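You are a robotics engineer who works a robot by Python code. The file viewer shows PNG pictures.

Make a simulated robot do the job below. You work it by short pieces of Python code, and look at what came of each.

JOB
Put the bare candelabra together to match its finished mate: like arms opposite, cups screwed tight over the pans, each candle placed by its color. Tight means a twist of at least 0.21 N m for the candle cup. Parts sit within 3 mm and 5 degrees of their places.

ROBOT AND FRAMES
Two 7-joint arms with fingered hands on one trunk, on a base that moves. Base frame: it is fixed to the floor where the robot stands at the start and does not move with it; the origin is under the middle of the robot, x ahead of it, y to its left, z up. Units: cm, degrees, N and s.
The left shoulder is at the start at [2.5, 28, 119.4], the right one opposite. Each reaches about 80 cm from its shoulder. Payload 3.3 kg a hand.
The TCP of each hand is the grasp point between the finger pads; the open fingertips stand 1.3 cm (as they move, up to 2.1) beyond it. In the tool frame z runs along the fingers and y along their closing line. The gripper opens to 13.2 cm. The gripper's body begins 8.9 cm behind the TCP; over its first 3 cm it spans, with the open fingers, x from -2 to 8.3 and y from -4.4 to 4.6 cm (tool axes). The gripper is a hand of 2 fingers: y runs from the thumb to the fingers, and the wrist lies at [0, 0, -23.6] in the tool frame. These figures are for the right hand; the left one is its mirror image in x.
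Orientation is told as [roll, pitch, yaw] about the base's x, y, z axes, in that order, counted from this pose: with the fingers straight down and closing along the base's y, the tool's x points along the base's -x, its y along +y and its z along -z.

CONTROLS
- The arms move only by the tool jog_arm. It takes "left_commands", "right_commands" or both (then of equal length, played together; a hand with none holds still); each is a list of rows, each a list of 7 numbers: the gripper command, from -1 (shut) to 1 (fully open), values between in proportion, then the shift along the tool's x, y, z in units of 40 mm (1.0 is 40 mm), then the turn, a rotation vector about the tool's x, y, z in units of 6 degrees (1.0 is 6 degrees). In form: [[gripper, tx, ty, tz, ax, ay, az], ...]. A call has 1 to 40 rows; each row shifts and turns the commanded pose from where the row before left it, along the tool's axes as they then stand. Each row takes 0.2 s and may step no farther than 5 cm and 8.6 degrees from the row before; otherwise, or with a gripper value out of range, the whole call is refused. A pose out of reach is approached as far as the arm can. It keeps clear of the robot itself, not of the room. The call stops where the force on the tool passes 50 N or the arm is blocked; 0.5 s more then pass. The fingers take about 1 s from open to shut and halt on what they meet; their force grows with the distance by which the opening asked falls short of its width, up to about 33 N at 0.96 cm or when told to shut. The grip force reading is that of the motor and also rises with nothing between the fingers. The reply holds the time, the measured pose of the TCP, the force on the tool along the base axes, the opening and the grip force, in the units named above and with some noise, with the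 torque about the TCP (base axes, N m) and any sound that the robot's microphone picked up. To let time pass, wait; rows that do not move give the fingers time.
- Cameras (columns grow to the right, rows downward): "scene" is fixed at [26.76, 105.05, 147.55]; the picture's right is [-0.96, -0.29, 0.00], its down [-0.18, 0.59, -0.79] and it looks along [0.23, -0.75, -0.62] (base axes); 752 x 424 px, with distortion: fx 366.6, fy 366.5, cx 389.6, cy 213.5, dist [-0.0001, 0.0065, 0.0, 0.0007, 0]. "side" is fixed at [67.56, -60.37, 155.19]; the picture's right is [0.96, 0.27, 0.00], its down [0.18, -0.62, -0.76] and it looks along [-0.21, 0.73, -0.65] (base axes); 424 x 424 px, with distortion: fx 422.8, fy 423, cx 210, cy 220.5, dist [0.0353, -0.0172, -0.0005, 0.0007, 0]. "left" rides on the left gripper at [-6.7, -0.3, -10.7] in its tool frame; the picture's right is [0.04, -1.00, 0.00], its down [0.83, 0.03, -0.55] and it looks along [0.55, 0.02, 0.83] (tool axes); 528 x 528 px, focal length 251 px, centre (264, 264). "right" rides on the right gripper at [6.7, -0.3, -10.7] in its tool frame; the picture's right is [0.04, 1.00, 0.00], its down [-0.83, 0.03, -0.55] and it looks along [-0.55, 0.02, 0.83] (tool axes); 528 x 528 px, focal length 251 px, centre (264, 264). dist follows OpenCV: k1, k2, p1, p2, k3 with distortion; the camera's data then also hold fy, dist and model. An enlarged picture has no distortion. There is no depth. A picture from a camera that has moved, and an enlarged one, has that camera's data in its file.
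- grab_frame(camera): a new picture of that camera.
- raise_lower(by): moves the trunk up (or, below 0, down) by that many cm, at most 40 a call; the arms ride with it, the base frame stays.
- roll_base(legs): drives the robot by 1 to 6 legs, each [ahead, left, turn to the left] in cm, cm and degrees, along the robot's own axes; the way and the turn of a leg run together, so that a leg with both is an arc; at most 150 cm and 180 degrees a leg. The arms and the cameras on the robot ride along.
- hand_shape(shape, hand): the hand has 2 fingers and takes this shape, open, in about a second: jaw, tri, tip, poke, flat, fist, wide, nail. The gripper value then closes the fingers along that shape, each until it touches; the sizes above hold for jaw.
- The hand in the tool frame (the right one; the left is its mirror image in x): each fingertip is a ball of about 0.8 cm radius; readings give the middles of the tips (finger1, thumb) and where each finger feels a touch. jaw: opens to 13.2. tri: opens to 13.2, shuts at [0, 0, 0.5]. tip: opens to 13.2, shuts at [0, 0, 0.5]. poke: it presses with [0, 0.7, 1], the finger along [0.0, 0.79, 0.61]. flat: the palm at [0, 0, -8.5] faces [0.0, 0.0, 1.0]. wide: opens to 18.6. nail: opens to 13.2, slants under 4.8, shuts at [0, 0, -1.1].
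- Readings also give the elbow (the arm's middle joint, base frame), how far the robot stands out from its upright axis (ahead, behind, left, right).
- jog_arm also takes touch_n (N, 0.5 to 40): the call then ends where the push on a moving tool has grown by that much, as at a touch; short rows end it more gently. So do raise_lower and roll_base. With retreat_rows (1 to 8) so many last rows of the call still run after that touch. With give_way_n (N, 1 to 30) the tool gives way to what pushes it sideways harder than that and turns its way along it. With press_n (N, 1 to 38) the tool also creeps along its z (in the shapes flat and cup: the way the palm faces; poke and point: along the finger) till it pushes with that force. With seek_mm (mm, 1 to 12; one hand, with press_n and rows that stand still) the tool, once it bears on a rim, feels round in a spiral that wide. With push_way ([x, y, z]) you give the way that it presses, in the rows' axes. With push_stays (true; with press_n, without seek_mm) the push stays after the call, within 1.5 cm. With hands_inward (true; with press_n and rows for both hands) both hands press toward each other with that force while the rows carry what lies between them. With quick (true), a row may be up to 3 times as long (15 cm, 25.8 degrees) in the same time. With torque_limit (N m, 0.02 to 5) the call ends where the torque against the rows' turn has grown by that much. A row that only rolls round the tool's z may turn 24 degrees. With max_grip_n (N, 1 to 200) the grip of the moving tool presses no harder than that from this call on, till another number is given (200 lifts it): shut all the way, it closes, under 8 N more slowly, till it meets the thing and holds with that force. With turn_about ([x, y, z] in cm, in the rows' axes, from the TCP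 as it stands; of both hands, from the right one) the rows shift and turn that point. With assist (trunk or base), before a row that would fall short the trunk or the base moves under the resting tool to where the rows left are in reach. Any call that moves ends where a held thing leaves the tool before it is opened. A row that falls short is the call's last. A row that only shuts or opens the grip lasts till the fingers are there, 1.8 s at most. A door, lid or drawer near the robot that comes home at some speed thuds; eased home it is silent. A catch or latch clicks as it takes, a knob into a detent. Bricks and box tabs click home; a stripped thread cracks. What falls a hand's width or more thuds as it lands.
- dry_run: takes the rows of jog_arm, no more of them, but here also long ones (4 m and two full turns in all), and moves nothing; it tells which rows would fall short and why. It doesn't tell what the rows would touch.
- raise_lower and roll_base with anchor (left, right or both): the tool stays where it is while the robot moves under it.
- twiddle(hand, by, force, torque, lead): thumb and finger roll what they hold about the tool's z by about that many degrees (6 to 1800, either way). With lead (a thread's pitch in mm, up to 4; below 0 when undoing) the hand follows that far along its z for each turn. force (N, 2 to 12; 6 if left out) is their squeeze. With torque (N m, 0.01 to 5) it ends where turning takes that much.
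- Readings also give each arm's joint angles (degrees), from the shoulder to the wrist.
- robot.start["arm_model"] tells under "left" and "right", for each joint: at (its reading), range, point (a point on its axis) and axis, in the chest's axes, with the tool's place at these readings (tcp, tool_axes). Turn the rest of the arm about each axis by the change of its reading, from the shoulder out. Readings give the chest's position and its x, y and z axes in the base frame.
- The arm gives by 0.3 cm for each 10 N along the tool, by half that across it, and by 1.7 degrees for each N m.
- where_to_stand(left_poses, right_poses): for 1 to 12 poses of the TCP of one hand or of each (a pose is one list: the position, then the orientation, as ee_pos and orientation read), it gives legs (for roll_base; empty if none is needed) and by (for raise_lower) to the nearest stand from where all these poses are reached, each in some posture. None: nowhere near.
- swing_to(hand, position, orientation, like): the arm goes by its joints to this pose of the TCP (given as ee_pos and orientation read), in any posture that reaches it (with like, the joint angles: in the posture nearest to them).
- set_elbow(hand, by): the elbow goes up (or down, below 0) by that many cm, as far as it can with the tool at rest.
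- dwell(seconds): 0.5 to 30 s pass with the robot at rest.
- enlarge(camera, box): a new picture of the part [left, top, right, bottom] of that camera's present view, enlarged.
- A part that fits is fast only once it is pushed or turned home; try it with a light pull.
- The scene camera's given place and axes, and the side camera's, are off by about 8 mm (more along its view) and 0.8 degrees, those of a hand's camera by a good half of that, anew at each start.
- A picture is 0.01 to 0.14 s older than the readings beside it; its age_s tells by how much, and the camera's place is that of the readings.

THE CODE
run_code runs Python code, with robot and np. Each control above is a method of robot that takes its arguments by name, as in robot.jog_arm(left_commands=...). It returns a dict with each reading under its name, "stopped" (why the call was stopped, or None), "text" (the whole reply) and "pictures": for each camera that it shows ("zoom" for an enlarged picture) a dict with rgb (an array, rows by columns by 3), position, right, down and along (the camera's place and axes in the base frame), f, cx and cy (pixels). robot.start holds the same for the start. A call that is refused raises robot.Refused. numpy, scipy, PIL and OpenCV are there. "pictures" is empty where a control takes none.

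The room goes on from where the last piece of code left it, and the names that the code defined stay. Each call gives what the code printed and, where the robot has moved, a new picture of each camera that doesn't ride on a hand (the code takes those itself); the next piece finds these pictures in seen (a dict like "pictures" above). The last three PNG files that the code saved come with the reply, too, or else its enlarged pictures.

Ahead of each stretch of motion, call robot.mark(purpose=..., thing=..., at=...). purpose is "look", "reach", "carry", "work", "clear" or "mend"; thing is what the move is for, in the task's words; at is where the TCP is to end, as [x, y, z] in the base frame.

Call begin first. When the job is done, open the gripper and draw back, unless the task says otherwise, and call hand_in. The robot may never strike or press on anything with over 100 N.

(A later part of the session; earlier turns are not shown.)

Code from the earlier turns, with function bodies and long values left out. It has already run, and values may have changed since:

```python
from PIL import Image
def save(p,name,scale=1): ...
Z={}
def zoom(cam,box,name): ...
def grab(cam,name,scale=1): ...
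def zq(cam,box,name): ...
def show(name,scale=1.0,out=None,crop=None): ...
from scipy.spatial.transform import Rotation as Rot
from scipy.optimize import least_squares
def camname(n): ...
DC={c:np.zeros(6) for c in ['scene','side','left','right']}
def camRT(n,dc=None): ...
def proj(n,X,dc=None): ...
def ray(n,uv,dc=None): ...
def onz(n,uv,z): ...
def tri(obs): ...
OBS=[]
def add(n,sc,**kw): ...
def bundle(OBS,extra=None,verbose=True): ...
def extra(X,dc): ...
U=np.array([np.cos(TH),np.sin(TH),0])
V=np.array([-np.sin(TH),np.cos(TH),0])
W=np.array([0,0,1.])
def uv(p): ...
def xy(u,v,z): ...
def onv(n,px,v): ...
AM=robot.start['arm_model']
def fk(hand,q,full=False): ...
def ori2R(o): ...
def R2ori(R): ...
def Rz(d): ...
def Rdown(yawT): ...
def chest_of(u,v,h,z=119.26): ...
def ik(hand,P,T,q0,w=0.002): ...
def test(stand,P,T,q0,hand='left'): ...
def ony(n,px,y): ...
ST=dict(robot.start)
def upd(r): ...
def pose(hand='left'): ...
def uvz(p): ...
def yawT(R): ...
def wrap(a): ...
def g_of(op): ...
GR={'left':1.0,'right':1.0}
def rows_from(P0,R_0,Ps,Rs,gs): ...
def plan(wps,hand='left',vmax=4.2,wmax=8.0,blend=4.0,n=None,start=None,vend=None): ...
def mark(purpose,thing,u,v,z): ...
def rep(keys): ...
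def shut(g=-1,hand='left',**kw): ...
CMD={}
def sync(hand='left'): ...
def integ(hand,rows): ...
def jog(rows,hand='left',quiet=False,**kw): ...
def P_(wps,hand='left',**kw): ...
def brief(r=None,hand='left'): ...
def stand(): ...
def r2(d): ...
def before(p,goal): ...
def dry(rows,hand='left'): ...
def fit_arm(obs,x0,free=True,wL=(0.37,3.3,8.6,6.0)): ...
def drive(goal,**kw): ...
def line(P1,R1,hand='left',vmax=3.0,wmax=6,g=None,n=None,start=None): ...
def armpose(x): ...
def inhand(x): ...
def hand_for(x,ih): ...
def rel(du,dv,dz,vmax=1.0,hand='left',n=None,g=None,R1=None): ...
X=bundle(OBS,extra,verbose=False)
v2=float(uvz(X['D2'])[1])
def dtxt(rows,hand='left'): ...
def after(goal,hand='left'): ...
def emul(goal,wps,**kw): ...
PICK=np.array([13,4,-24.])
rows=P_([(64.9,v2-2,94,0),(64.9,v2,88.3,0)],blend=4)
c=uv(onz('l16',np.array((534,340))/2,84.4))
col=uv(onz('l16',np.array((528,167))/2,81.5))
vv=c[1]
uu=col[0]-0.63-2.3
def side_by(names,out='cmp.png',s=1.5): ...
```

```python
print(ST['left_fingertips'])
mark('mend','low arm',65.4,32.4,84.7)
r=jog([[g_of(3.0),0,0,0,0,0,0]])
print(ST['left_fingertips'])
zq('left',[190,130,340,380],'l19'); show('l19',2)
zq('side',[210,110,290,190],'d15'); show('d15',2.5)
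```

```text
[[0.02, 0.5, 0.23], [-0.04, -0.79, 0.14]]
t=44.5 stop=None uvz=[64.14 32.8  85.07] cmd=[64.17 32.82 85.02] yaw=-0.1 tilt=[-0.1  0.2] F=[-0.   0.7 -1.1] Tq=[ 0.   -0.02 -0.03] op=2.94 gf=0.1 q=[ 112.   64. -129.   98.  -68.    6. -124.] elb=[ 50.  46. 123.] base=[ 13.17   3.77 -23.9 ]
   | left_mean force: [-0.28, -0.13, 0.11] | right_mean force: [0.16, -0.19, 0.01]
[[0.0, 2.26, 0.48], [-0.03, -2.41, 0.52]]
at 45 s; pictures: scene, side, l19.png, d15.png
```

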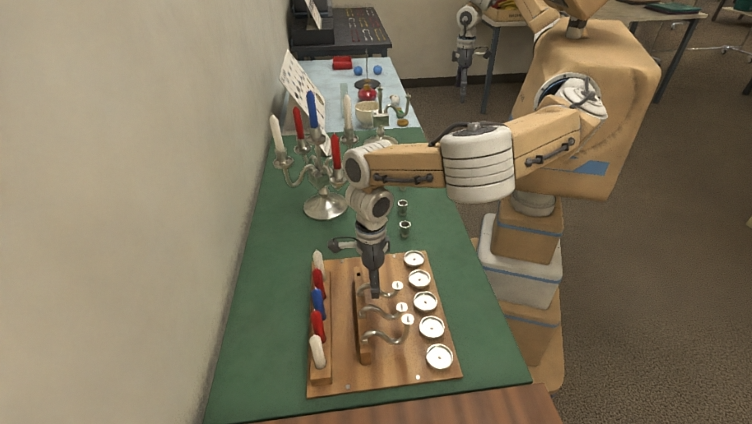

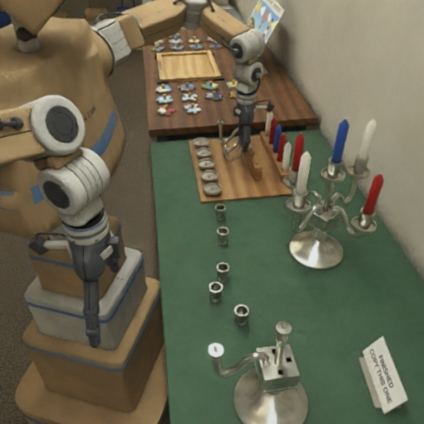

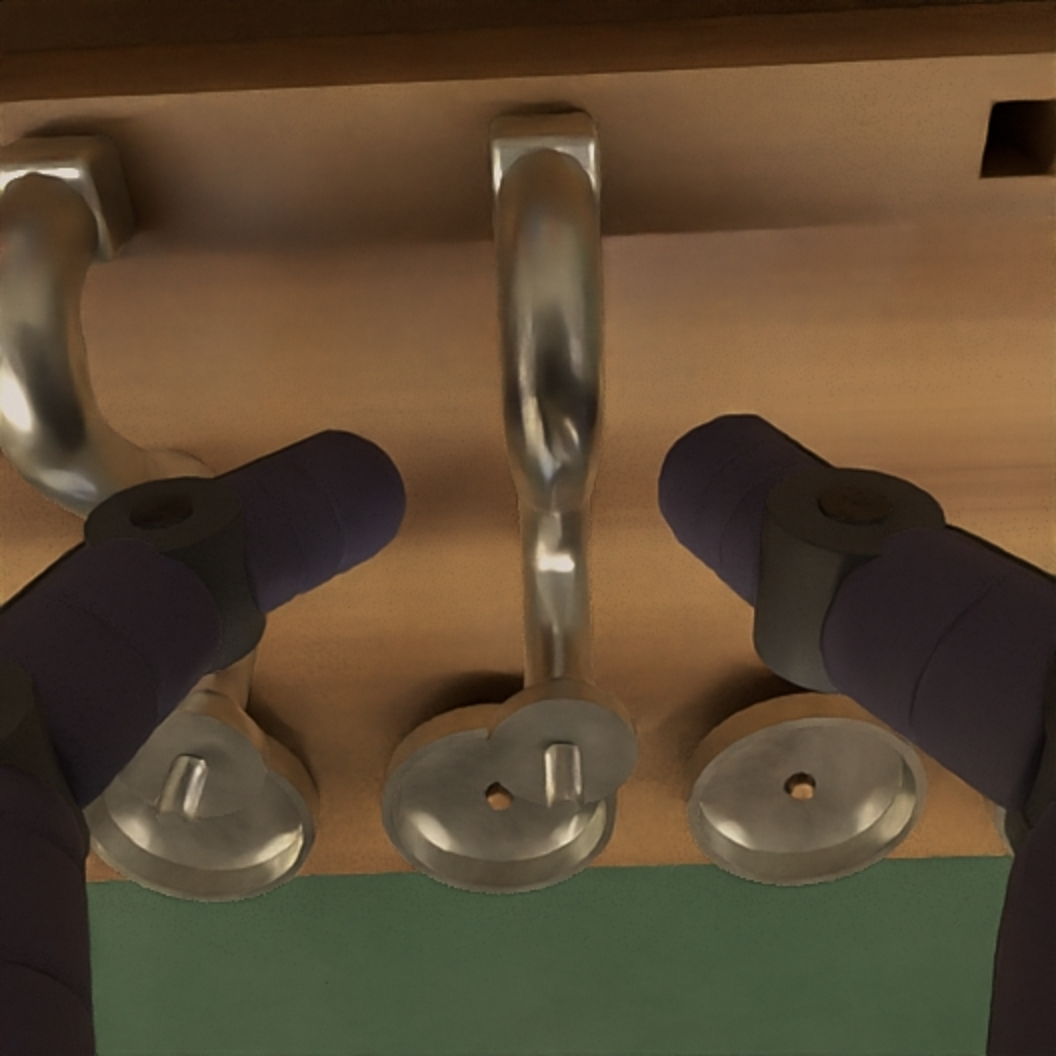

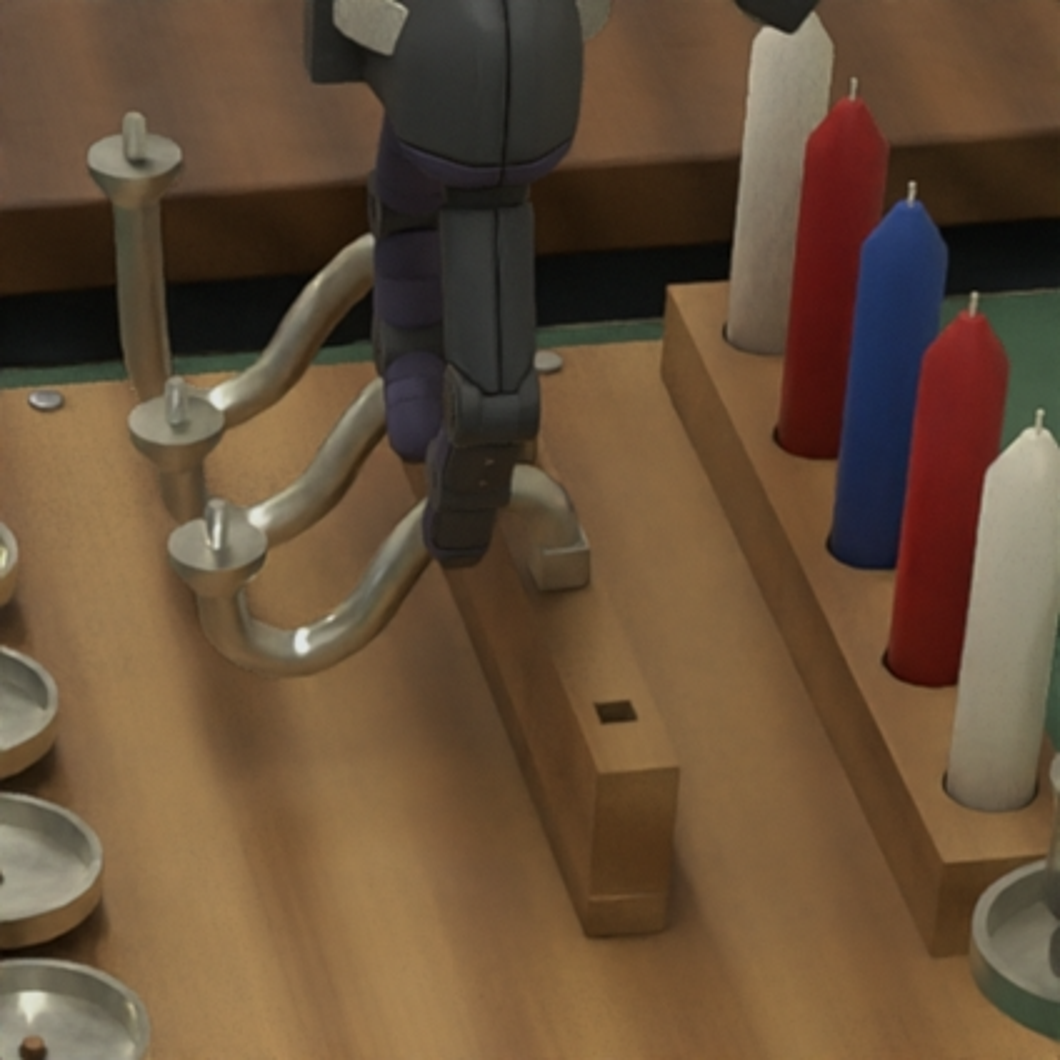

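```python
DV={}
def gkey(n): return tuple(np.round(Z[n]['position'],2)) if camname(n) in('left',) else None
def camRT(n,dc=None):
    p=Z[n]; D=dc or DC; d=D[camname(n)]
    if '_R' not in p:
        R=np.array([p['right'],p['down'],p['along']]).T
        u,s,vt=np.linalg.svd(R); p['_R']=u@vt
    R=p['_R']
    if dc is not None and gkey(n) in dc: d=d+dc[gkey(n)]
    return R@Rot.from_rotvec(d[3:]).as_matrix(), np.array(p['position'])+R@d[:3]
P,R=pose(); TIPC=[('l19',P+R@np.array([0,-0.02,0.5]),np.array([532,490])/2)]
def bundle(OBS,extra=None):
    names=sorted({k for k,_,_ in OBS if sum(1 for o in OBS if o[0]==k)>1})
    ob=[o for o in OBS if o[0] in names]
    X0=np.array([tri([(n,q) for k2,n,q in ob if k2==k]) for k in names])
    cams=['scene','side','left','right']
    sig={'scene':[.6,.6,1.,.01,.01,.01],'side':[.6,.6,1.,.01,.01,.01],'left':[.3,.3,.5,.006,.006,.006],'right':[.3,.3,.5,.006,.006,.006]}
    for g in sorted({gkey(n) for _,n,_ in ob}-{None}): cams.append(g); sig[g]=[.1,.1,.1,.002,.002,.002]
    m=6*len(cams)
    def res(x):
        dc={c:x[6*i:6*i+6] for i,c in enumerate(cams)}
        X=dict(zip(names,x[m:].reshape(-1,3))); ct={n:camRT(n,dc) for n in {o[1] for o in ob}}
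        r=[]
        for k,n,q in ob:
            R,t=ct[n]; a=(X[k]-t)@R; p=Z[n]; r.append((np.array([p['f']*a[0]/a[2]+p['cx'],p['f']*a[1]/a[2]+p['cy']])-q)/0.7)
        r+=[dc[c]/sig[c] for c in cams]
        r+=[(proj(n,Pw,{'left':dc['left']})-q)/np.array([0.5,1.5]) for n,Pw,q in TIPC]
        r.append(extra(X,dc))
        return np.concatenate(r)
    s=least_squares(res,np.r_[np.concatenate([DC.get(c,np.zeros(6)) for c in cams]),X0.ravel()],loss='soft_l1',x_scale='jac',max_nfev=25)
    for i,c in enumerate(cams):
        if isinstance(c,str): DC[c]=s.x[6*i:6*i+6]
        else: print(uv(c),s.x[6*i:6*i+3].round(2),np.degrees(s.x[6*i+3:6*i+6]).round(2))
    return dict(zip(names,s.x[m:].reshape(-1,3)))
def extra(X,dc):
    r=[]
    for g in (['G1','G2','G3','G4','G5'],['C1','C2','C3','C4','C5'],['K1','K2','K3','K4','K5'],['D1','D4'],['D2','D3'],['N2','N3','N4'],['H0a','H0b','H0c','H0d','Ha','Hb','Hc']):
        z=np.array([X[k][2] for k in g]); r+=list((z-z.mean())/0.04)
    r.append((np.linalg.norm(X['G1']-X['G5'])-28)/0.08)
    return np.array(r)
add('l16',2,G2=(731,691),G3=(498,700),G4=(267,708),RK1a=(1021,117),RK1b=(994,232),D2=(544,640))
add('l19',2,G2=(800,788),G3=(498,797))
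X=bundle(OBS,extra); rep(['G1','G5','D2','RK1a','Ha','Hb','Hc','S0'])
print(proj('l19',TIPC[0][1])*2)
print(uv(onz('l19',np.array((551,300))/2,84.4)),uv(onz('l19',np.array((544,115))/2,81.5)))
print('first grasp', uv(onz('l4',np.array((521,480))/2,84.4)),uv(onz('l4',np.array((511,115))/2,81.5)))
```

```text
[ 39.96   4.   111.83] [0.03 0.02 0.  ] [-0.01  0.01  0.02]
[ 60.62  13.45 111.55] [-0.03  0.04 -0.05] [ 0.05 -0.03  0.04]
[70.82 32.44 95.77] [0.02 0.   0.03] [ 0.    0.   -0.01]
[71.1  32.26 98.84] [ 0.   -0.11 -0.01] [ 0.03 -0.01  0.02]
[ 71.73  25.73 101.29] [0.   0.04 0.01] [-0.05 -0.11 -0.01]
[ 52.39 -41.05 111.89] [-0.   -0.01  0.05] [ 0.   0.1 -0. ]
[ 55.47 -42.2  112.72] [-0.01  0.02 -0.02] [-0.02  0.04 -0.09]
scene [ 0.23 -0.11 -1.48] [-1.24 -0.01  0.1 ]
side [-0.06  0.44 -0.68] [-0.49 -0.23 -0.06]
left [-0.17  0.22  0.38] [-0.    0.01 -0.13]
right [0.24 0.06 0.57] [-0.07  0.23  0.18]
G1 [52.2  19.95 78.  ] [('s1', 0.4), ('d2', 0.4), ('l1', 0.8), ('l3', 1.5)]
G5 [52.15 47.94 77.99] [('s2', 0.1), ('d2', 0.4), ('l2', 1.6)]
D2 [58.58 32.46 83.23] [('s1', 0.1), ('l1', 1.3), ('l16', 3.1)]
RK1a [68.15 24.   81.42] [('d2', 0.5), ('l1', 1.7), ('l2', 1.9), ('l16', 3.8)]
Ha [ 55.56 -46.25  89.67] [('s3', 0.1), ('d1', 0.3), ('r1', 0.4), ('l13', 1.1), ('l15', 0.4)]
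Hb [ 51.59 -46.26  89.68] [('s3', 0.1), ('d1', 0.2), ('r1', 0.6), ('l13', 1.0)]
Hc [ 53.55 -44.25  89.69] [('s3', 1.0), ('r1', 0.4), ('l13', 1.0), ('l15', 0.6)]
S0 [ 53.58 -46.22 100.53] [('s3', 1.3), ('d1', 0.7), ('l13', 2.5)]
[531.97 489.91]
[66.4  32.48 84.4 ] [67.73 32.47 81.5 ]
first grasp [66.01 26.5  84.4 ] [67.7  26.49 81.5 ]
at 45 s; pictures: none, as the robot has not moved
```

```python
sync()
r=jog(P_([(65.55,32.48,84.8,0)],vmax=0.8)+rel(0,0,0,n=1))
r=shut(); print(ST['left_fingertips'])
zq('left',[190,130,340,380],'l20')
mark('carry','low arm',53.5,-49.8,93.2)
r=jog(rel(0,0,4.6,vmax=0.6),touch_n=8)
zq('left',[190,130,340,380],'l21')
side_by(['l20','l21'])
```

```text
t=46.1 stop=None uvz=[65.98 32.48 84.54] cmd=[65.55 32.48 84.8 ] yaw=0.4 tilt=[-0.3 -0.2] F=[-0.1 -0.1  0. ] Tq=[0.01 0.01 0.04] op=2.94 gf=0.0 q=[ 108.   62. -125.   92.  -68.    6. -127.] elb=[ 51.  45. 122.] base=[ 13.17   3.77 -23.9 ]
t=47.8 stop=None uvz=[65.93 32.51 84.58] cmd=[65.55 32.48 84.8 ] yaw=0.4 tilt=[-0.3 -0.2] F=[-1.2 -1.1  0. ] Tq=[ 0.01  0.01 -0.01] op=0.57 gf=5.9 q=[ 107.   62. -125.   92.  -68.    6. -127.] elb=[ 51.  45. 122.] base=[ 13.17   3.77 -23.9 ]
   | left_mean force: [0.13, -0.15, -0.12] | right_mean force: [-0.06, -0.27, 0.34]
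[[0.03, 0.3, 0.09], [-0.01, -0.18, -0.03]]
t=50.3 stop=None uvz=[66.02 32.36 88.94] cmd=[65.55 32.48 89.4 ] yaw=0.4 tilt=[-0.3 -0.2] F=[-0.3  0.5 -0.8] Tq=[-0.02 -0.04  0.01] op=0.0 gf=33.2 q=[ 114.   63. -123.   94.  -76.    9. -127.] elb=[ 50.  45. 124.] base=[ 13.17   3.77 -23.9 ]
at 50 s; pictures: scene, side, cmp.png
```

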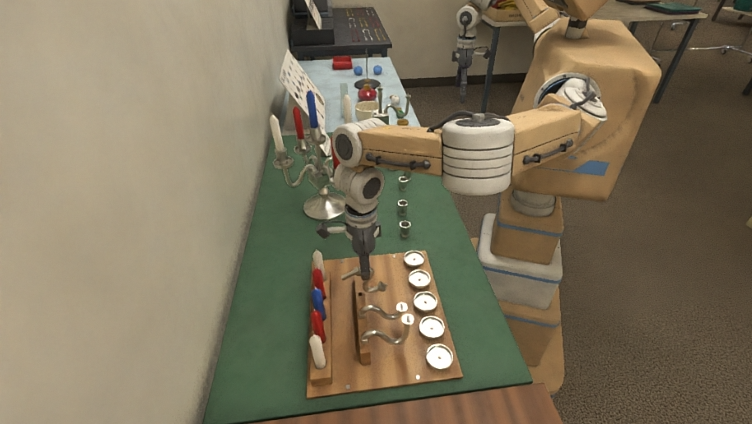

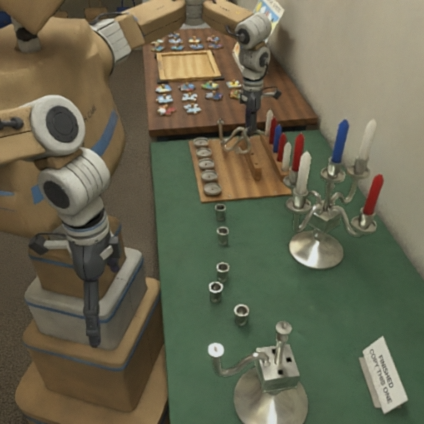

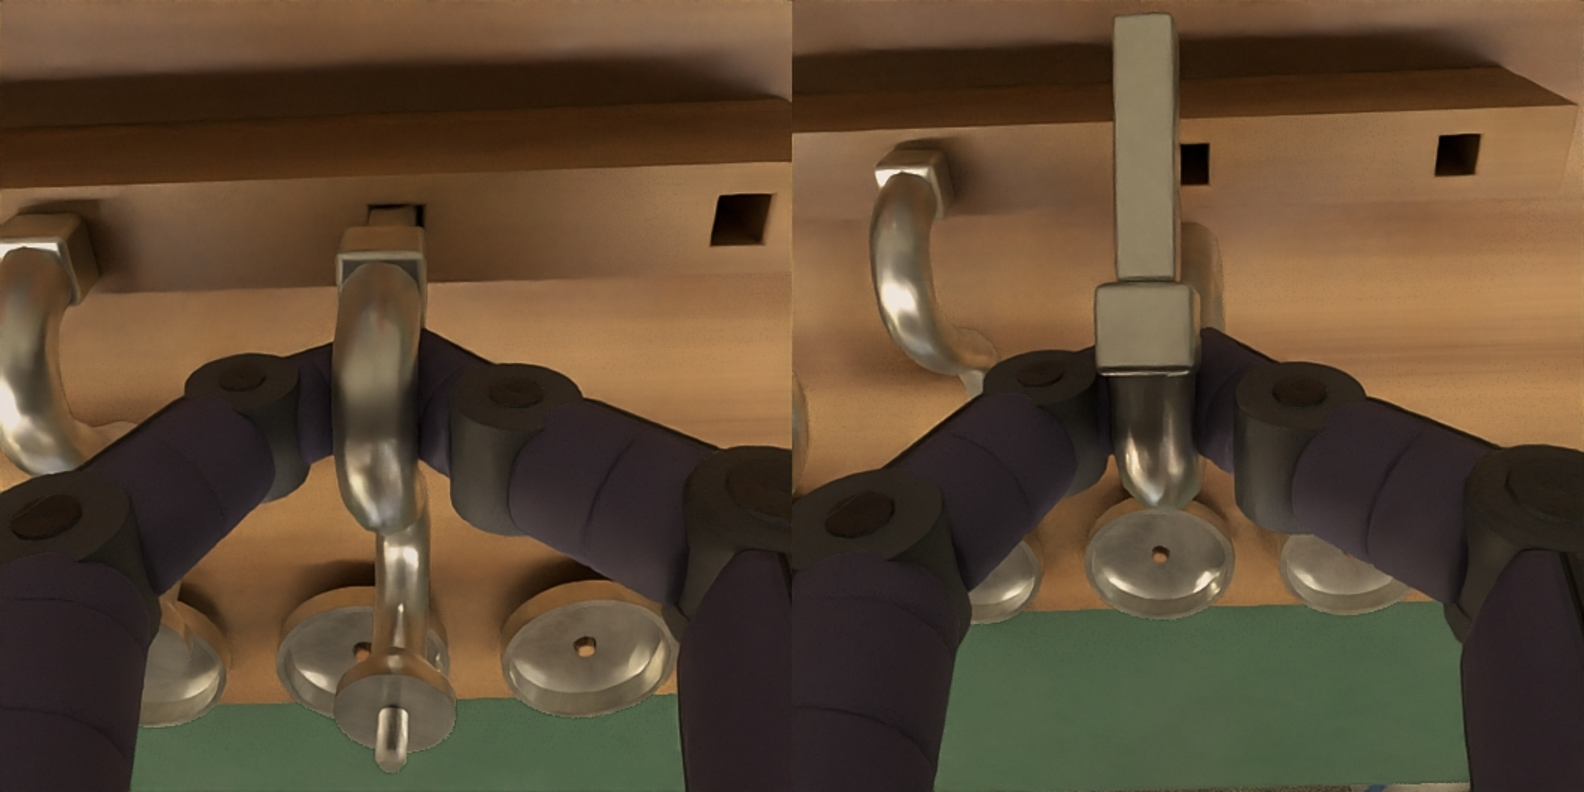

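```python
print(ST['left_fingertips'], ST['text'])
zq('scene',[320,240,445,315],'s20'); show('s20',2)
zq('side',[210,110,290,190],'d16'); show('d16',2.5)
zq('left',[170,90,360,360],'l22'); show('l22',2)
```

```text
[[-0.06, 0.21, 0.38], [0.02, -0.11, 0.03]] t: 50.3
left_ee_pos: [46.95, 56.58, 88.94]
left_orientation: [-0.3, -0.2, 24.6]
left_force: [-0.5, 0.3, -0.8]
left_wrist_torque: [0.0, -0.04, 0.01]
left_opening: 0.0
left_gripper_force: 33.2
left_shape: jaw
left_fingertips: [[-0.06, 0.21, 0.38], [0.02, -0.11, 0.03]]
left_joint angles: [114.2, 63.2, -123.1, 93.9, -76.3, 9.0, -126.7]
left_elbow: [27.2, 61.73, 124.04]
right_ee_pos: [39.23, -23.34, 100.13]
right_orientation: [0.1, 0.1, 14.4]
right_force: [-0.7, -0.2, 0.3]
right_wrist_torque: [-0.01, 0.01, -0.01]
right_opening: 13.19
right_gripper_force: 0.0
right_shape: jaw
right_fingertips: [[0.07, 7.39, 0.46], [0.07, -7.43, 0.53]]
right_joint angles: [141.1, 51.4, -123.5, 134.6, -74.7, 25.7, 63.6]
right_elbow: [27.36, -40.32, 133.56]
left joints allow a turn about the tool's z of: [50.0, -300.0]
trunk travel left (down, up): [-47.6, 28.5]
robot x, y, heading: [10.47, 8.84, 0.3]
stands out: [45.6, 29.5, 60.0, 56.3]
chest position: [11.06, 8.86, 119.42]
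chest axes: [[0.9996, 0.0029, -0.0288], [-0.003, 1.0, -0.0007], [0.0288, 0.0008, 0.9996]]
at 50 s; pictures: s20.png, d16.png, l22.png
```

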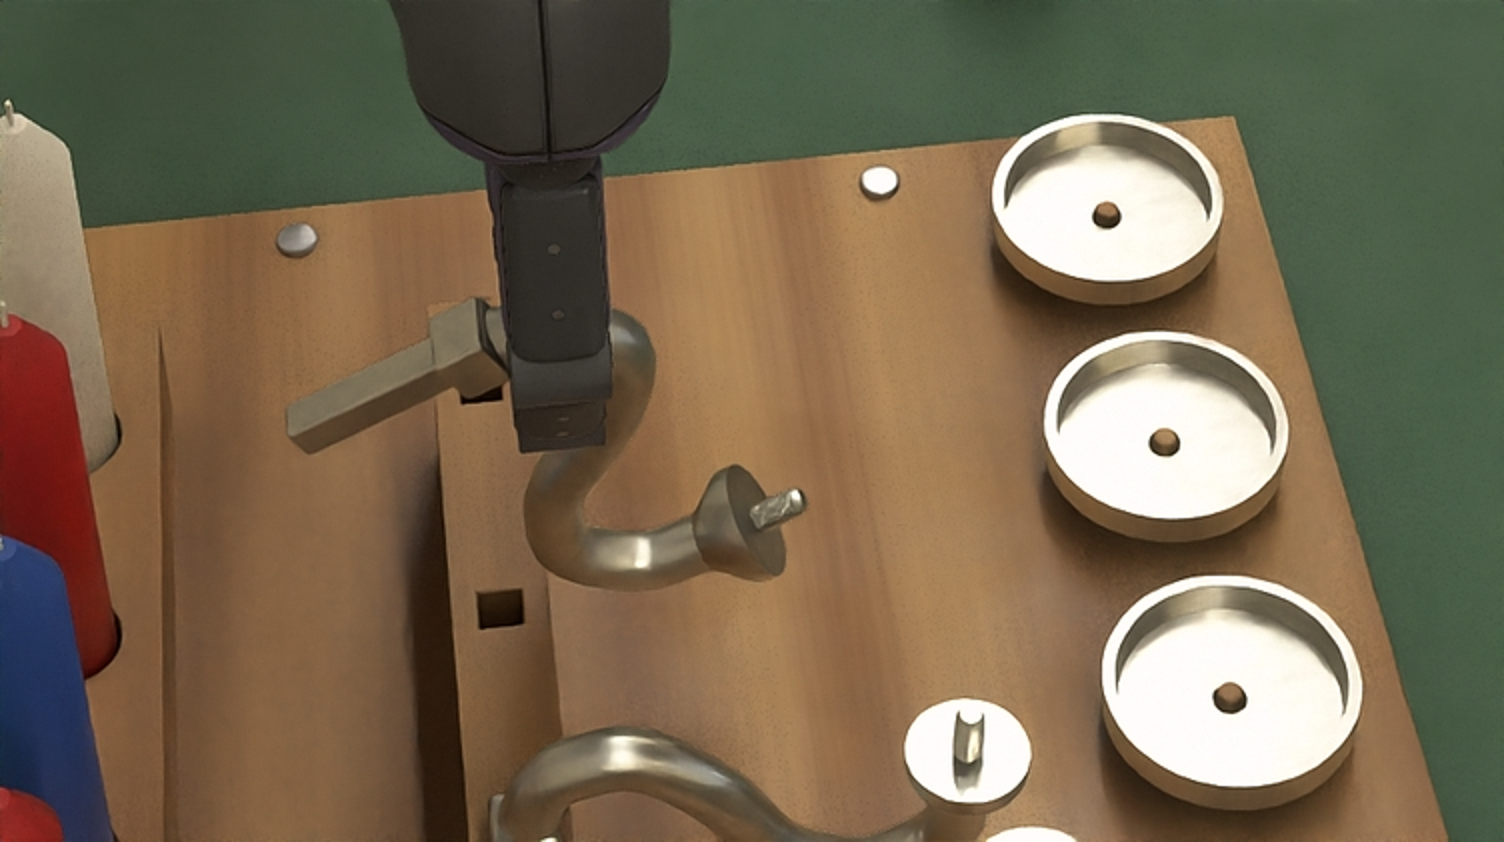

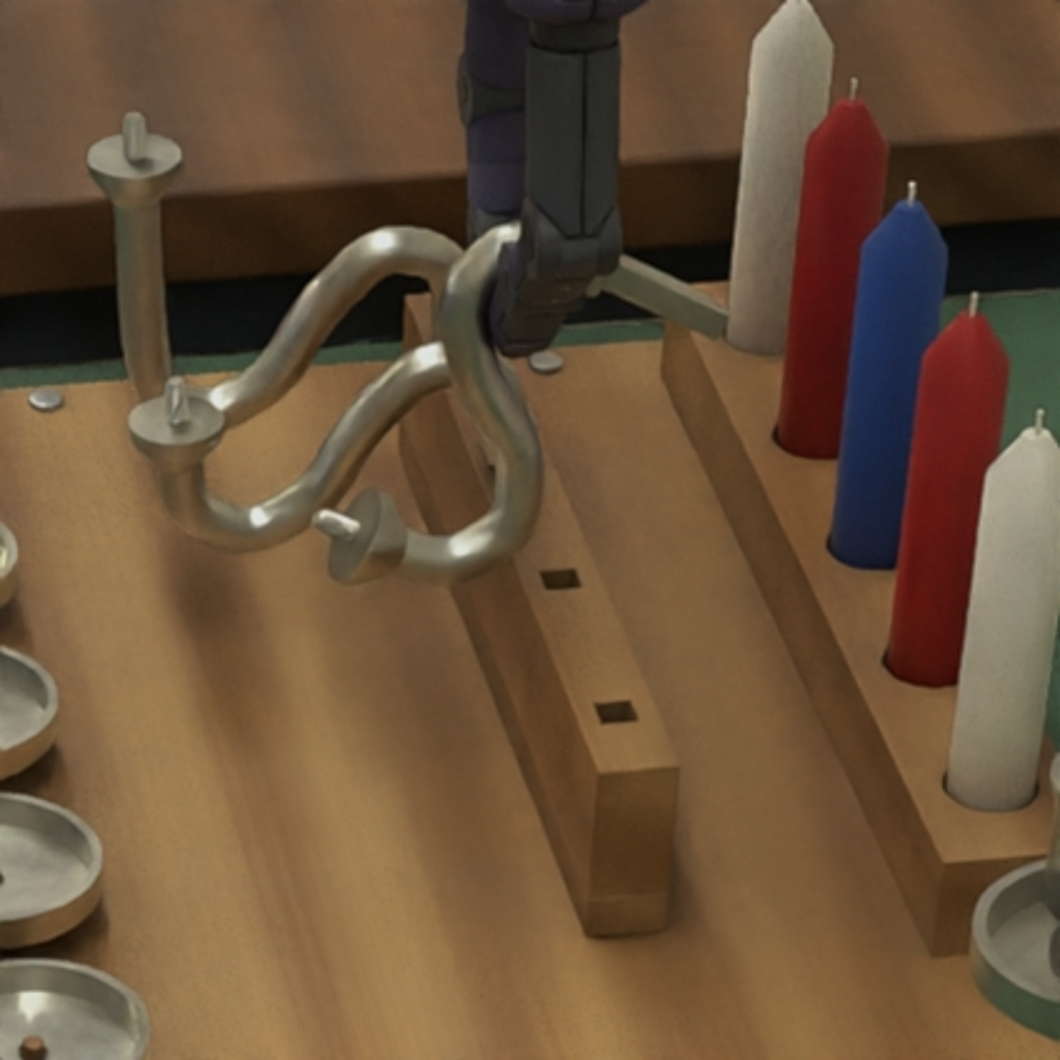

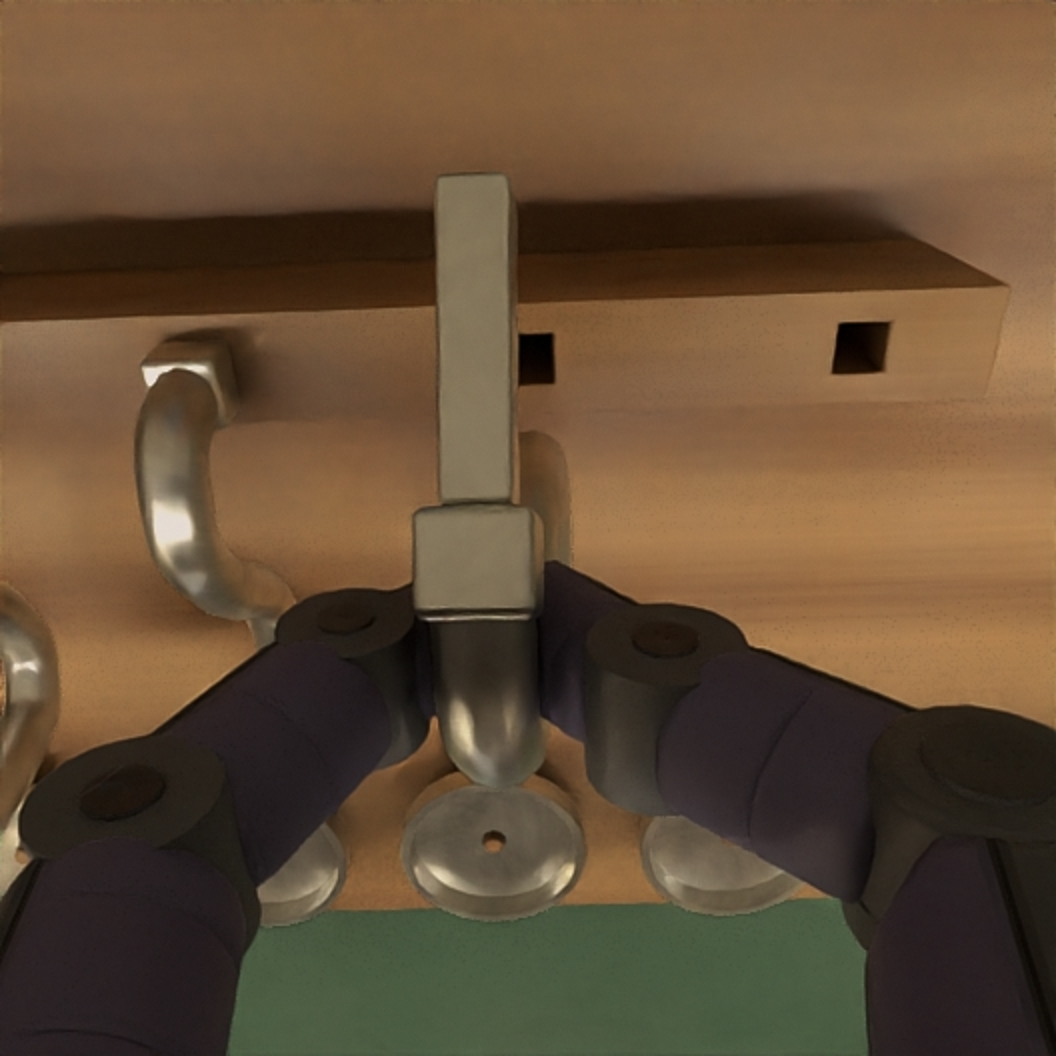

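```python
WL=(0.38,3.48,8.56,1.8)
obs=[('l22',2,(438,175),lambda w,L,d,h:(-w,-w,-L)),('l22',2,(508,173),lambda w,L,d,h:(-w,w,-L)),
     ('l22',2,(474,507),lambda w,L,d,h:(-.63,0,0)),
     ('s20',2,(307,454),lambda w,L,d,h:(w,-w,-L)),('s20',2,(287,407),lambda w,L,d,h:(-w,w,-L)),
     ('s20',2,(756,520),lambda w,L,d,h:(d,0,h)),('s20',2,(797,497),lambda w,L,d,h:(d,0,h+1.12)),
     ('d16',2.5,(353,535),lambda w,L,d,h:(d,0,h)),('d16',2.5,(321,519),lambda w,L,d,h:(d,0,h+1.12))]
xh=fit_arm(obs,[67.5,32.4,89,180,58,0],free=False,wL=WL)
IHh=inhand(xh); p,r_=armpose(xh)
TUBE=np.array([(0.06,1.1),(0.32,2.02),(0.96,2.65),(1.69,2.85),(2.51,2.6),(3.53,1.5),(4.41,-0.05),(5.57,-1.2),(6.65,-1.5),(7.76,-0.9),(8.33,0.42)])
for a,b in TUBE: print((a,b),uv(p+r_@[a,0,b]))
for px in [(632,350),(618,420),(580,460),(553,510),(570,555)]: 
    q=onv('s20',np.array(px)/2,32.4); print('scene',(r_.T@(q-p)).round(2))
for px in [(465,300),(475,360),(510,420),(520,490),(495,545)]: 
    q=onv('d16',np.array(px)/2.5,32.4); print('side',(r_.T@(q-p)).round(2))
def Rtool(az,pitch,camup=True,hand='right'):
    h=np.cos(np.radians(az))*U+np.sin(np.radians(az))*V
    z=h*np.cos(np.radians(pitch))-W*np.sin(np.radians(pitch)); x=h*np.sin(np.radians(pitch))+W*np.cos(np.radians(pitch))
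    if (not camup)!=(hand=='left'): x=-x
    return np.array([x,np.cross(z,x),z]).T
rs=np.random.RandomState(0); rg=np.array(AM['right']['range'])
def multi(st,P,T,hand='right',n=10):
    out=[]
    for i in range(n):
        q0=np.array(ST[hand+'_joint angles']) if i==0 else rg[:,0]+(rg[:,1]-rg[:,0])*rs.uniform(.2,.8,7)
        q,e=test(st,P,T,q0,hand)
        if e<0.15 and all(np.abs(q-o).max()>40 for o in out): out.append(q)
    return [o.round(0).tolist() for o in out]
for cu in (True,False):
    print('camup',cu)
    for az in (20,45,70): print(' handover',az,multi(stand(),xy(56,6,93),Rtool(az,15,cu)))
    for st in ((12,-30,-10),(13,-20,-24)): print(' place',st,multi(st,xy(53.5,-52.6,90.3),Rtool(90,73,cu)))
```

```text
fit [ 67.81  32.99  89.71 189.11  59.39   9.02   0.38   3.48   8.56   1.8 ] res [0.4 0.  1.  0.9 0.  1.7 0.1 1.6 2.5 0.1 1.1 0.2 2.2 0.2 1.  0.6 1.6 0.  0.2 0.6 0.1 0. ]
(np.float64(0.06), np.float64(1.1)) [66.83 33.01 90.21]
(np.float64(0.32), np.float64(2.02)) [65.9  33.01 90.45]
(np.float64(0.96), np.float64(2.65)) [65.04 32.97 90.21]
(np.float64(1.69), np.float64(2.85)) [64.5  32.91 89.69]
(np.float64(2.51), np.float64(2.6)) [64.3  32.84 88.86]
(np.float64(3.53), np.float64(1.5)) [64.74 32.74 87.42]
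(np.float64(4.41), np.float64(-0.05)) [65.64 32.63 85.89]
(np.float64(5.57), np.float64(-1.2)) [66.05 32.52 84.31]
(np.float64(6.65), np.float64(-1.5)) [65.76 32.42 83.23]
(np.float64(7.76), np.float64(-0.9)) [64.69 32.35 82.58]
(np.float64(8.33), np.float64(0.42)) [63.26 32.33 82.75]
scene [2.67 0.43 2.57]
scene [4.21 0.28 1.28]
scene [4.73 0.21 0.06]
scene [ 5.65  0.11 -1.17]
scene [ 7.03 -0.01 -1.65]
side [1.99 0.49 2.86]
side [3.23 0.37 1.75]
side [4.22 0.25 0.07]
side [ 5.73  0.1  -1.24]
side [ 7.29 -0.03 -1.53]
camup True
 handover 20 [[40.0, -6.0, -94.0, 92.0, 38.0, -47.0, 118.0], [87.0, -20.0, -133.0, 94.0, 19.0, -68.0, -161.0]]
 handover 45 [[52.0, 6.0, -86.0, 92.0, -3.0, -22.0, 143.0], [92.0, -11.0, -143.0, 90.0, 35.0, -31.0, -171.0], [19.0, -11.0, -37.0, 90.0, -35.0, -31.0, 104.0]]
 handover 70 [[60.0, 2.0, -78.0, 69.0, -28.0, 16.0, 138.0], [42.0, -14.0, -26.0, 55.0, -67.0, -12.0, 100.0], [87.0, -8.0, -142.0, 67.0, 37.0, 13.0, -169.0]]
 place (12, -30, -10) [[102.0, 22.0, -109.0, 80.0, -64.0, 23.0, 141.0]]
 place (13, -20, -24) [[103.0, 1.0, -131.0, 45.0, -56.0, 52.0, 121.0], [75.0, -6.0, 28.0, 14.0, -76.0, -103.0, 51.0]]
camup False
 handover 20 [[81.0, -16.0, -130.0, 94.0, 28.0, -66.0, 3.0], [16.0, -12.0, -69.0, 94.0, 27.0, -37.0, -91.0]]
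 handover 45 [[79.0, -1.0, -123.0, 92.0, 22.0, -25.0, -8.0], [44.0, 5.0, -75.0, 92.0, -10.0, -22.0, -45.0]]
 handover 70 [[76.0, 1.0, -113.0, 71.0, 8.0, 20.0, -13.0]]
 place (12, -30, -10) [[115.0, 17.0, -135.0, 86.0, -36.0, 33.0, -24.0], [116.0, -23.0, 146.0, 79.0, 65.0, 22.0, 31.0]]
 place (13, -20, -24) [[105.0, 2.0, -137.0, 50.0, -46.0, 53.0, -50.0], [78.0, -17.0, 0.0, 14.0, 76.0, -103.0, 97.0]]
at 50 s; pictures: none, as the robot has not moved
```

```python
def jog(rows,hand='left',quiet=False,**kw):
    r=None
    for i in range(0,len(rows),40):
        part=rows[i:i+40]; r=upd(robot.jog_arm(**{hand+'_commands':part},**kw)); GR[hand]=part[-1][0]
        if r['stopped'] and 'press_n' not in kw and 'give_way_n' not in kw:
            Pm,Rm=pose(hand); best=None
            for row in part:
                for s in range(10):
                    c=np.linalg.norm(CMD[hand][0]-Pm)+0.1*np.degrees(Rot.from_matrix(CMD[hand][1]@Rm.T).magnitude())
                    if best is None or c<best[0]: best=(c,CMD[hand],row[0])
                    integ(hand,[[0]+[a/10 for a in row[1:]]])
            CMD[hand]=best[1]; GR[hand]=best[2]
        else:
            integ(hand,part)
            if 'press_n' in kw or 'give_way_n' in kw: sync(hand)
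        if r['stopped']: break
    if not quiet: brief(r,hand)
    return r
def jog2(L,Rr,**kw):
    r=upd(robot.jog_arm(left_commands=L,right_commands=Rr,**kw)); integ('left',L); integ('right',Rr); GR['left']=L[-1][0]; GR['right']=Rr[-1][0]
    brief(r,'left'); brief(None,'right'); return r
CMD['left']=(xy(65.98,32.42,89.05),pose()[1]); sync('right')
AZ=40
Pl,Rl=xy(58,8,97),Rdown(AZ)
pin=Pl+Rl@(IHh[0]+IHh[1]@[4.15,0,0.41]); print(uv(pin))
Rr=Rtool(AZ,15)
Pr=pin-Rr[:,2]*(0.5+5)
N=30
L=P_([(64,28,95,8),(58,8,97,AZ)],n=N,blend=8)
# right: yaw and pitch blended together
P0,R_0=CMD['right']; az0=yawT(R_0)+180
k=np.arange(N)+.5; w=np.minimum(1,np.minimum(k/3,(N-k)/4)); s=np.cumsum(w)/w.sum()
mid=xy(40,-22,98)
Ps=[(1-a)**2*P0+2*a*(1-a)*mid+a*a*Pr for a in s]
Rs=[Rtool(az0+(AZ-az0)*a,90+(15-90)*a**1.5) for a in s]
Rrows=rows_from(P0,R_0,Ps,Rs,[1+(g_of(4)-1)*a for a in s])
print(az0,np.linalg.norm(np.array(Rrows)[:,4:],axis=1).max()*6)
d=robot.dry_run(left_commands=L,right_commands=Rrows)['text']; print(d)
```

```text
[57.29  7.83 94.41]
170.1999127334931 6.360124285602595
every row is in reach
left fingertips at the last pose, as now bent (base frame): [[49.2, 31.2, 96.6], [49.6, 31.0, 97.0]]
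right fingertips at the last pose, as now bent (base frame): [[53.5, 23.1, 95.8], [40.2, 29.6, 95.8]]
at 50 s; pictures: scene, side
```

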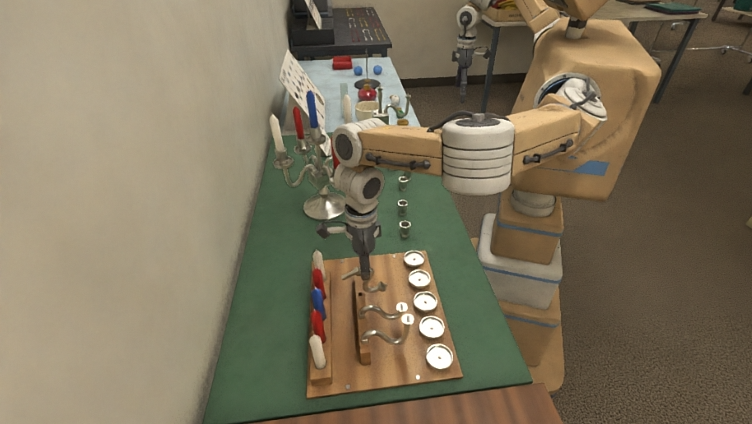

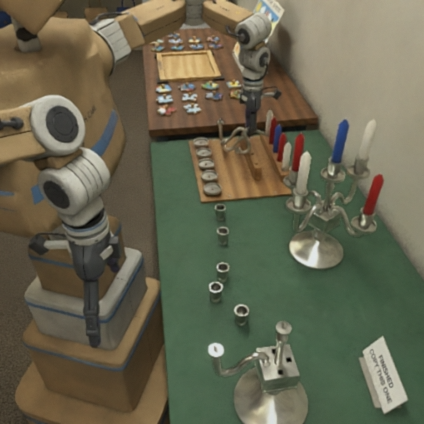

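```python
mark('mend','low arm',57,7.6,94)
pin=Pl+Rl@(IHh[0]+IHh[1]@[4.6,0,-0.28]); Pr=pin-Rr[:,2]*(0.5+5)
Ps=[(1-a)**2*P0+2*a*(1-a)*mid+a*a*Pr for a in s]
Rrows=rows_from(P0,R_0,Ps,Rs,[1+(g_of(4)-1)*a for a in s])
r=jog2(L+[[-1,0,0,0,0,0,0]]*3,Rrows+[[g_of(4),0,0,0,0,0,0]]*3)
print(ST['right_fingertips'],ST['right_ee_pos'],Pr)
zq('right',[130,110,400,380],'r3'); show('r3',2)
c=proj('s0',pin); zq('scene',[c[0]-62,c[1]-38,c[0]+63,c[1]+33],'s21'); show('s21',2)
c=proj('d0',pin); zq('side',[c[0]-36,c[1]-36,c[0]+36,c[1]+36],'d17'); show('d17',2.5)
```

```text
t=57.0 stop=None uvz=[57.84  8.   96.97] cmd=[58.  8. 97.] yaw=39.8 tilt=[0.2 0.2] F=[-0.6  0.5 -1.5] Tq=[0.   0.01 0.02] op=0.0 gf=33.0 q=[ 122.   25. -117.  104.  -71.   23.  -40.] elb=[ 53.  28. 132.] base=[ 13.17   3.77 -23.9 ]
   | left_mean force: [-0.13, 0.2, -1.25] | right_mean force: [0.19, 0.12, -0.09]
t=57.0 stop=None uvz=[53.64  4.76 95.06] cmd=[53.54  4.61 95.09] yaw=-139.9 tilt=[ 48.2 -57.7] F=[-0.3  0.6  0. ] Tq=[-0.01  0.01  0.  ] op=3.95 gf=0.1 q=[ 58.  10. -96. 104.   8. -34. 148.] elb=[ 25. -34. 103.] base=[ 13.17   3.77 -23.9 ]
[[0.03, 2.8, 0.48], [0.05, -2.91, 0.51]] [46.98, 26.33, 95.06] [46.94 26.15 95.09]
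at 57 s; pictures: scene, side, r3.png, s21.png, d17.png
```

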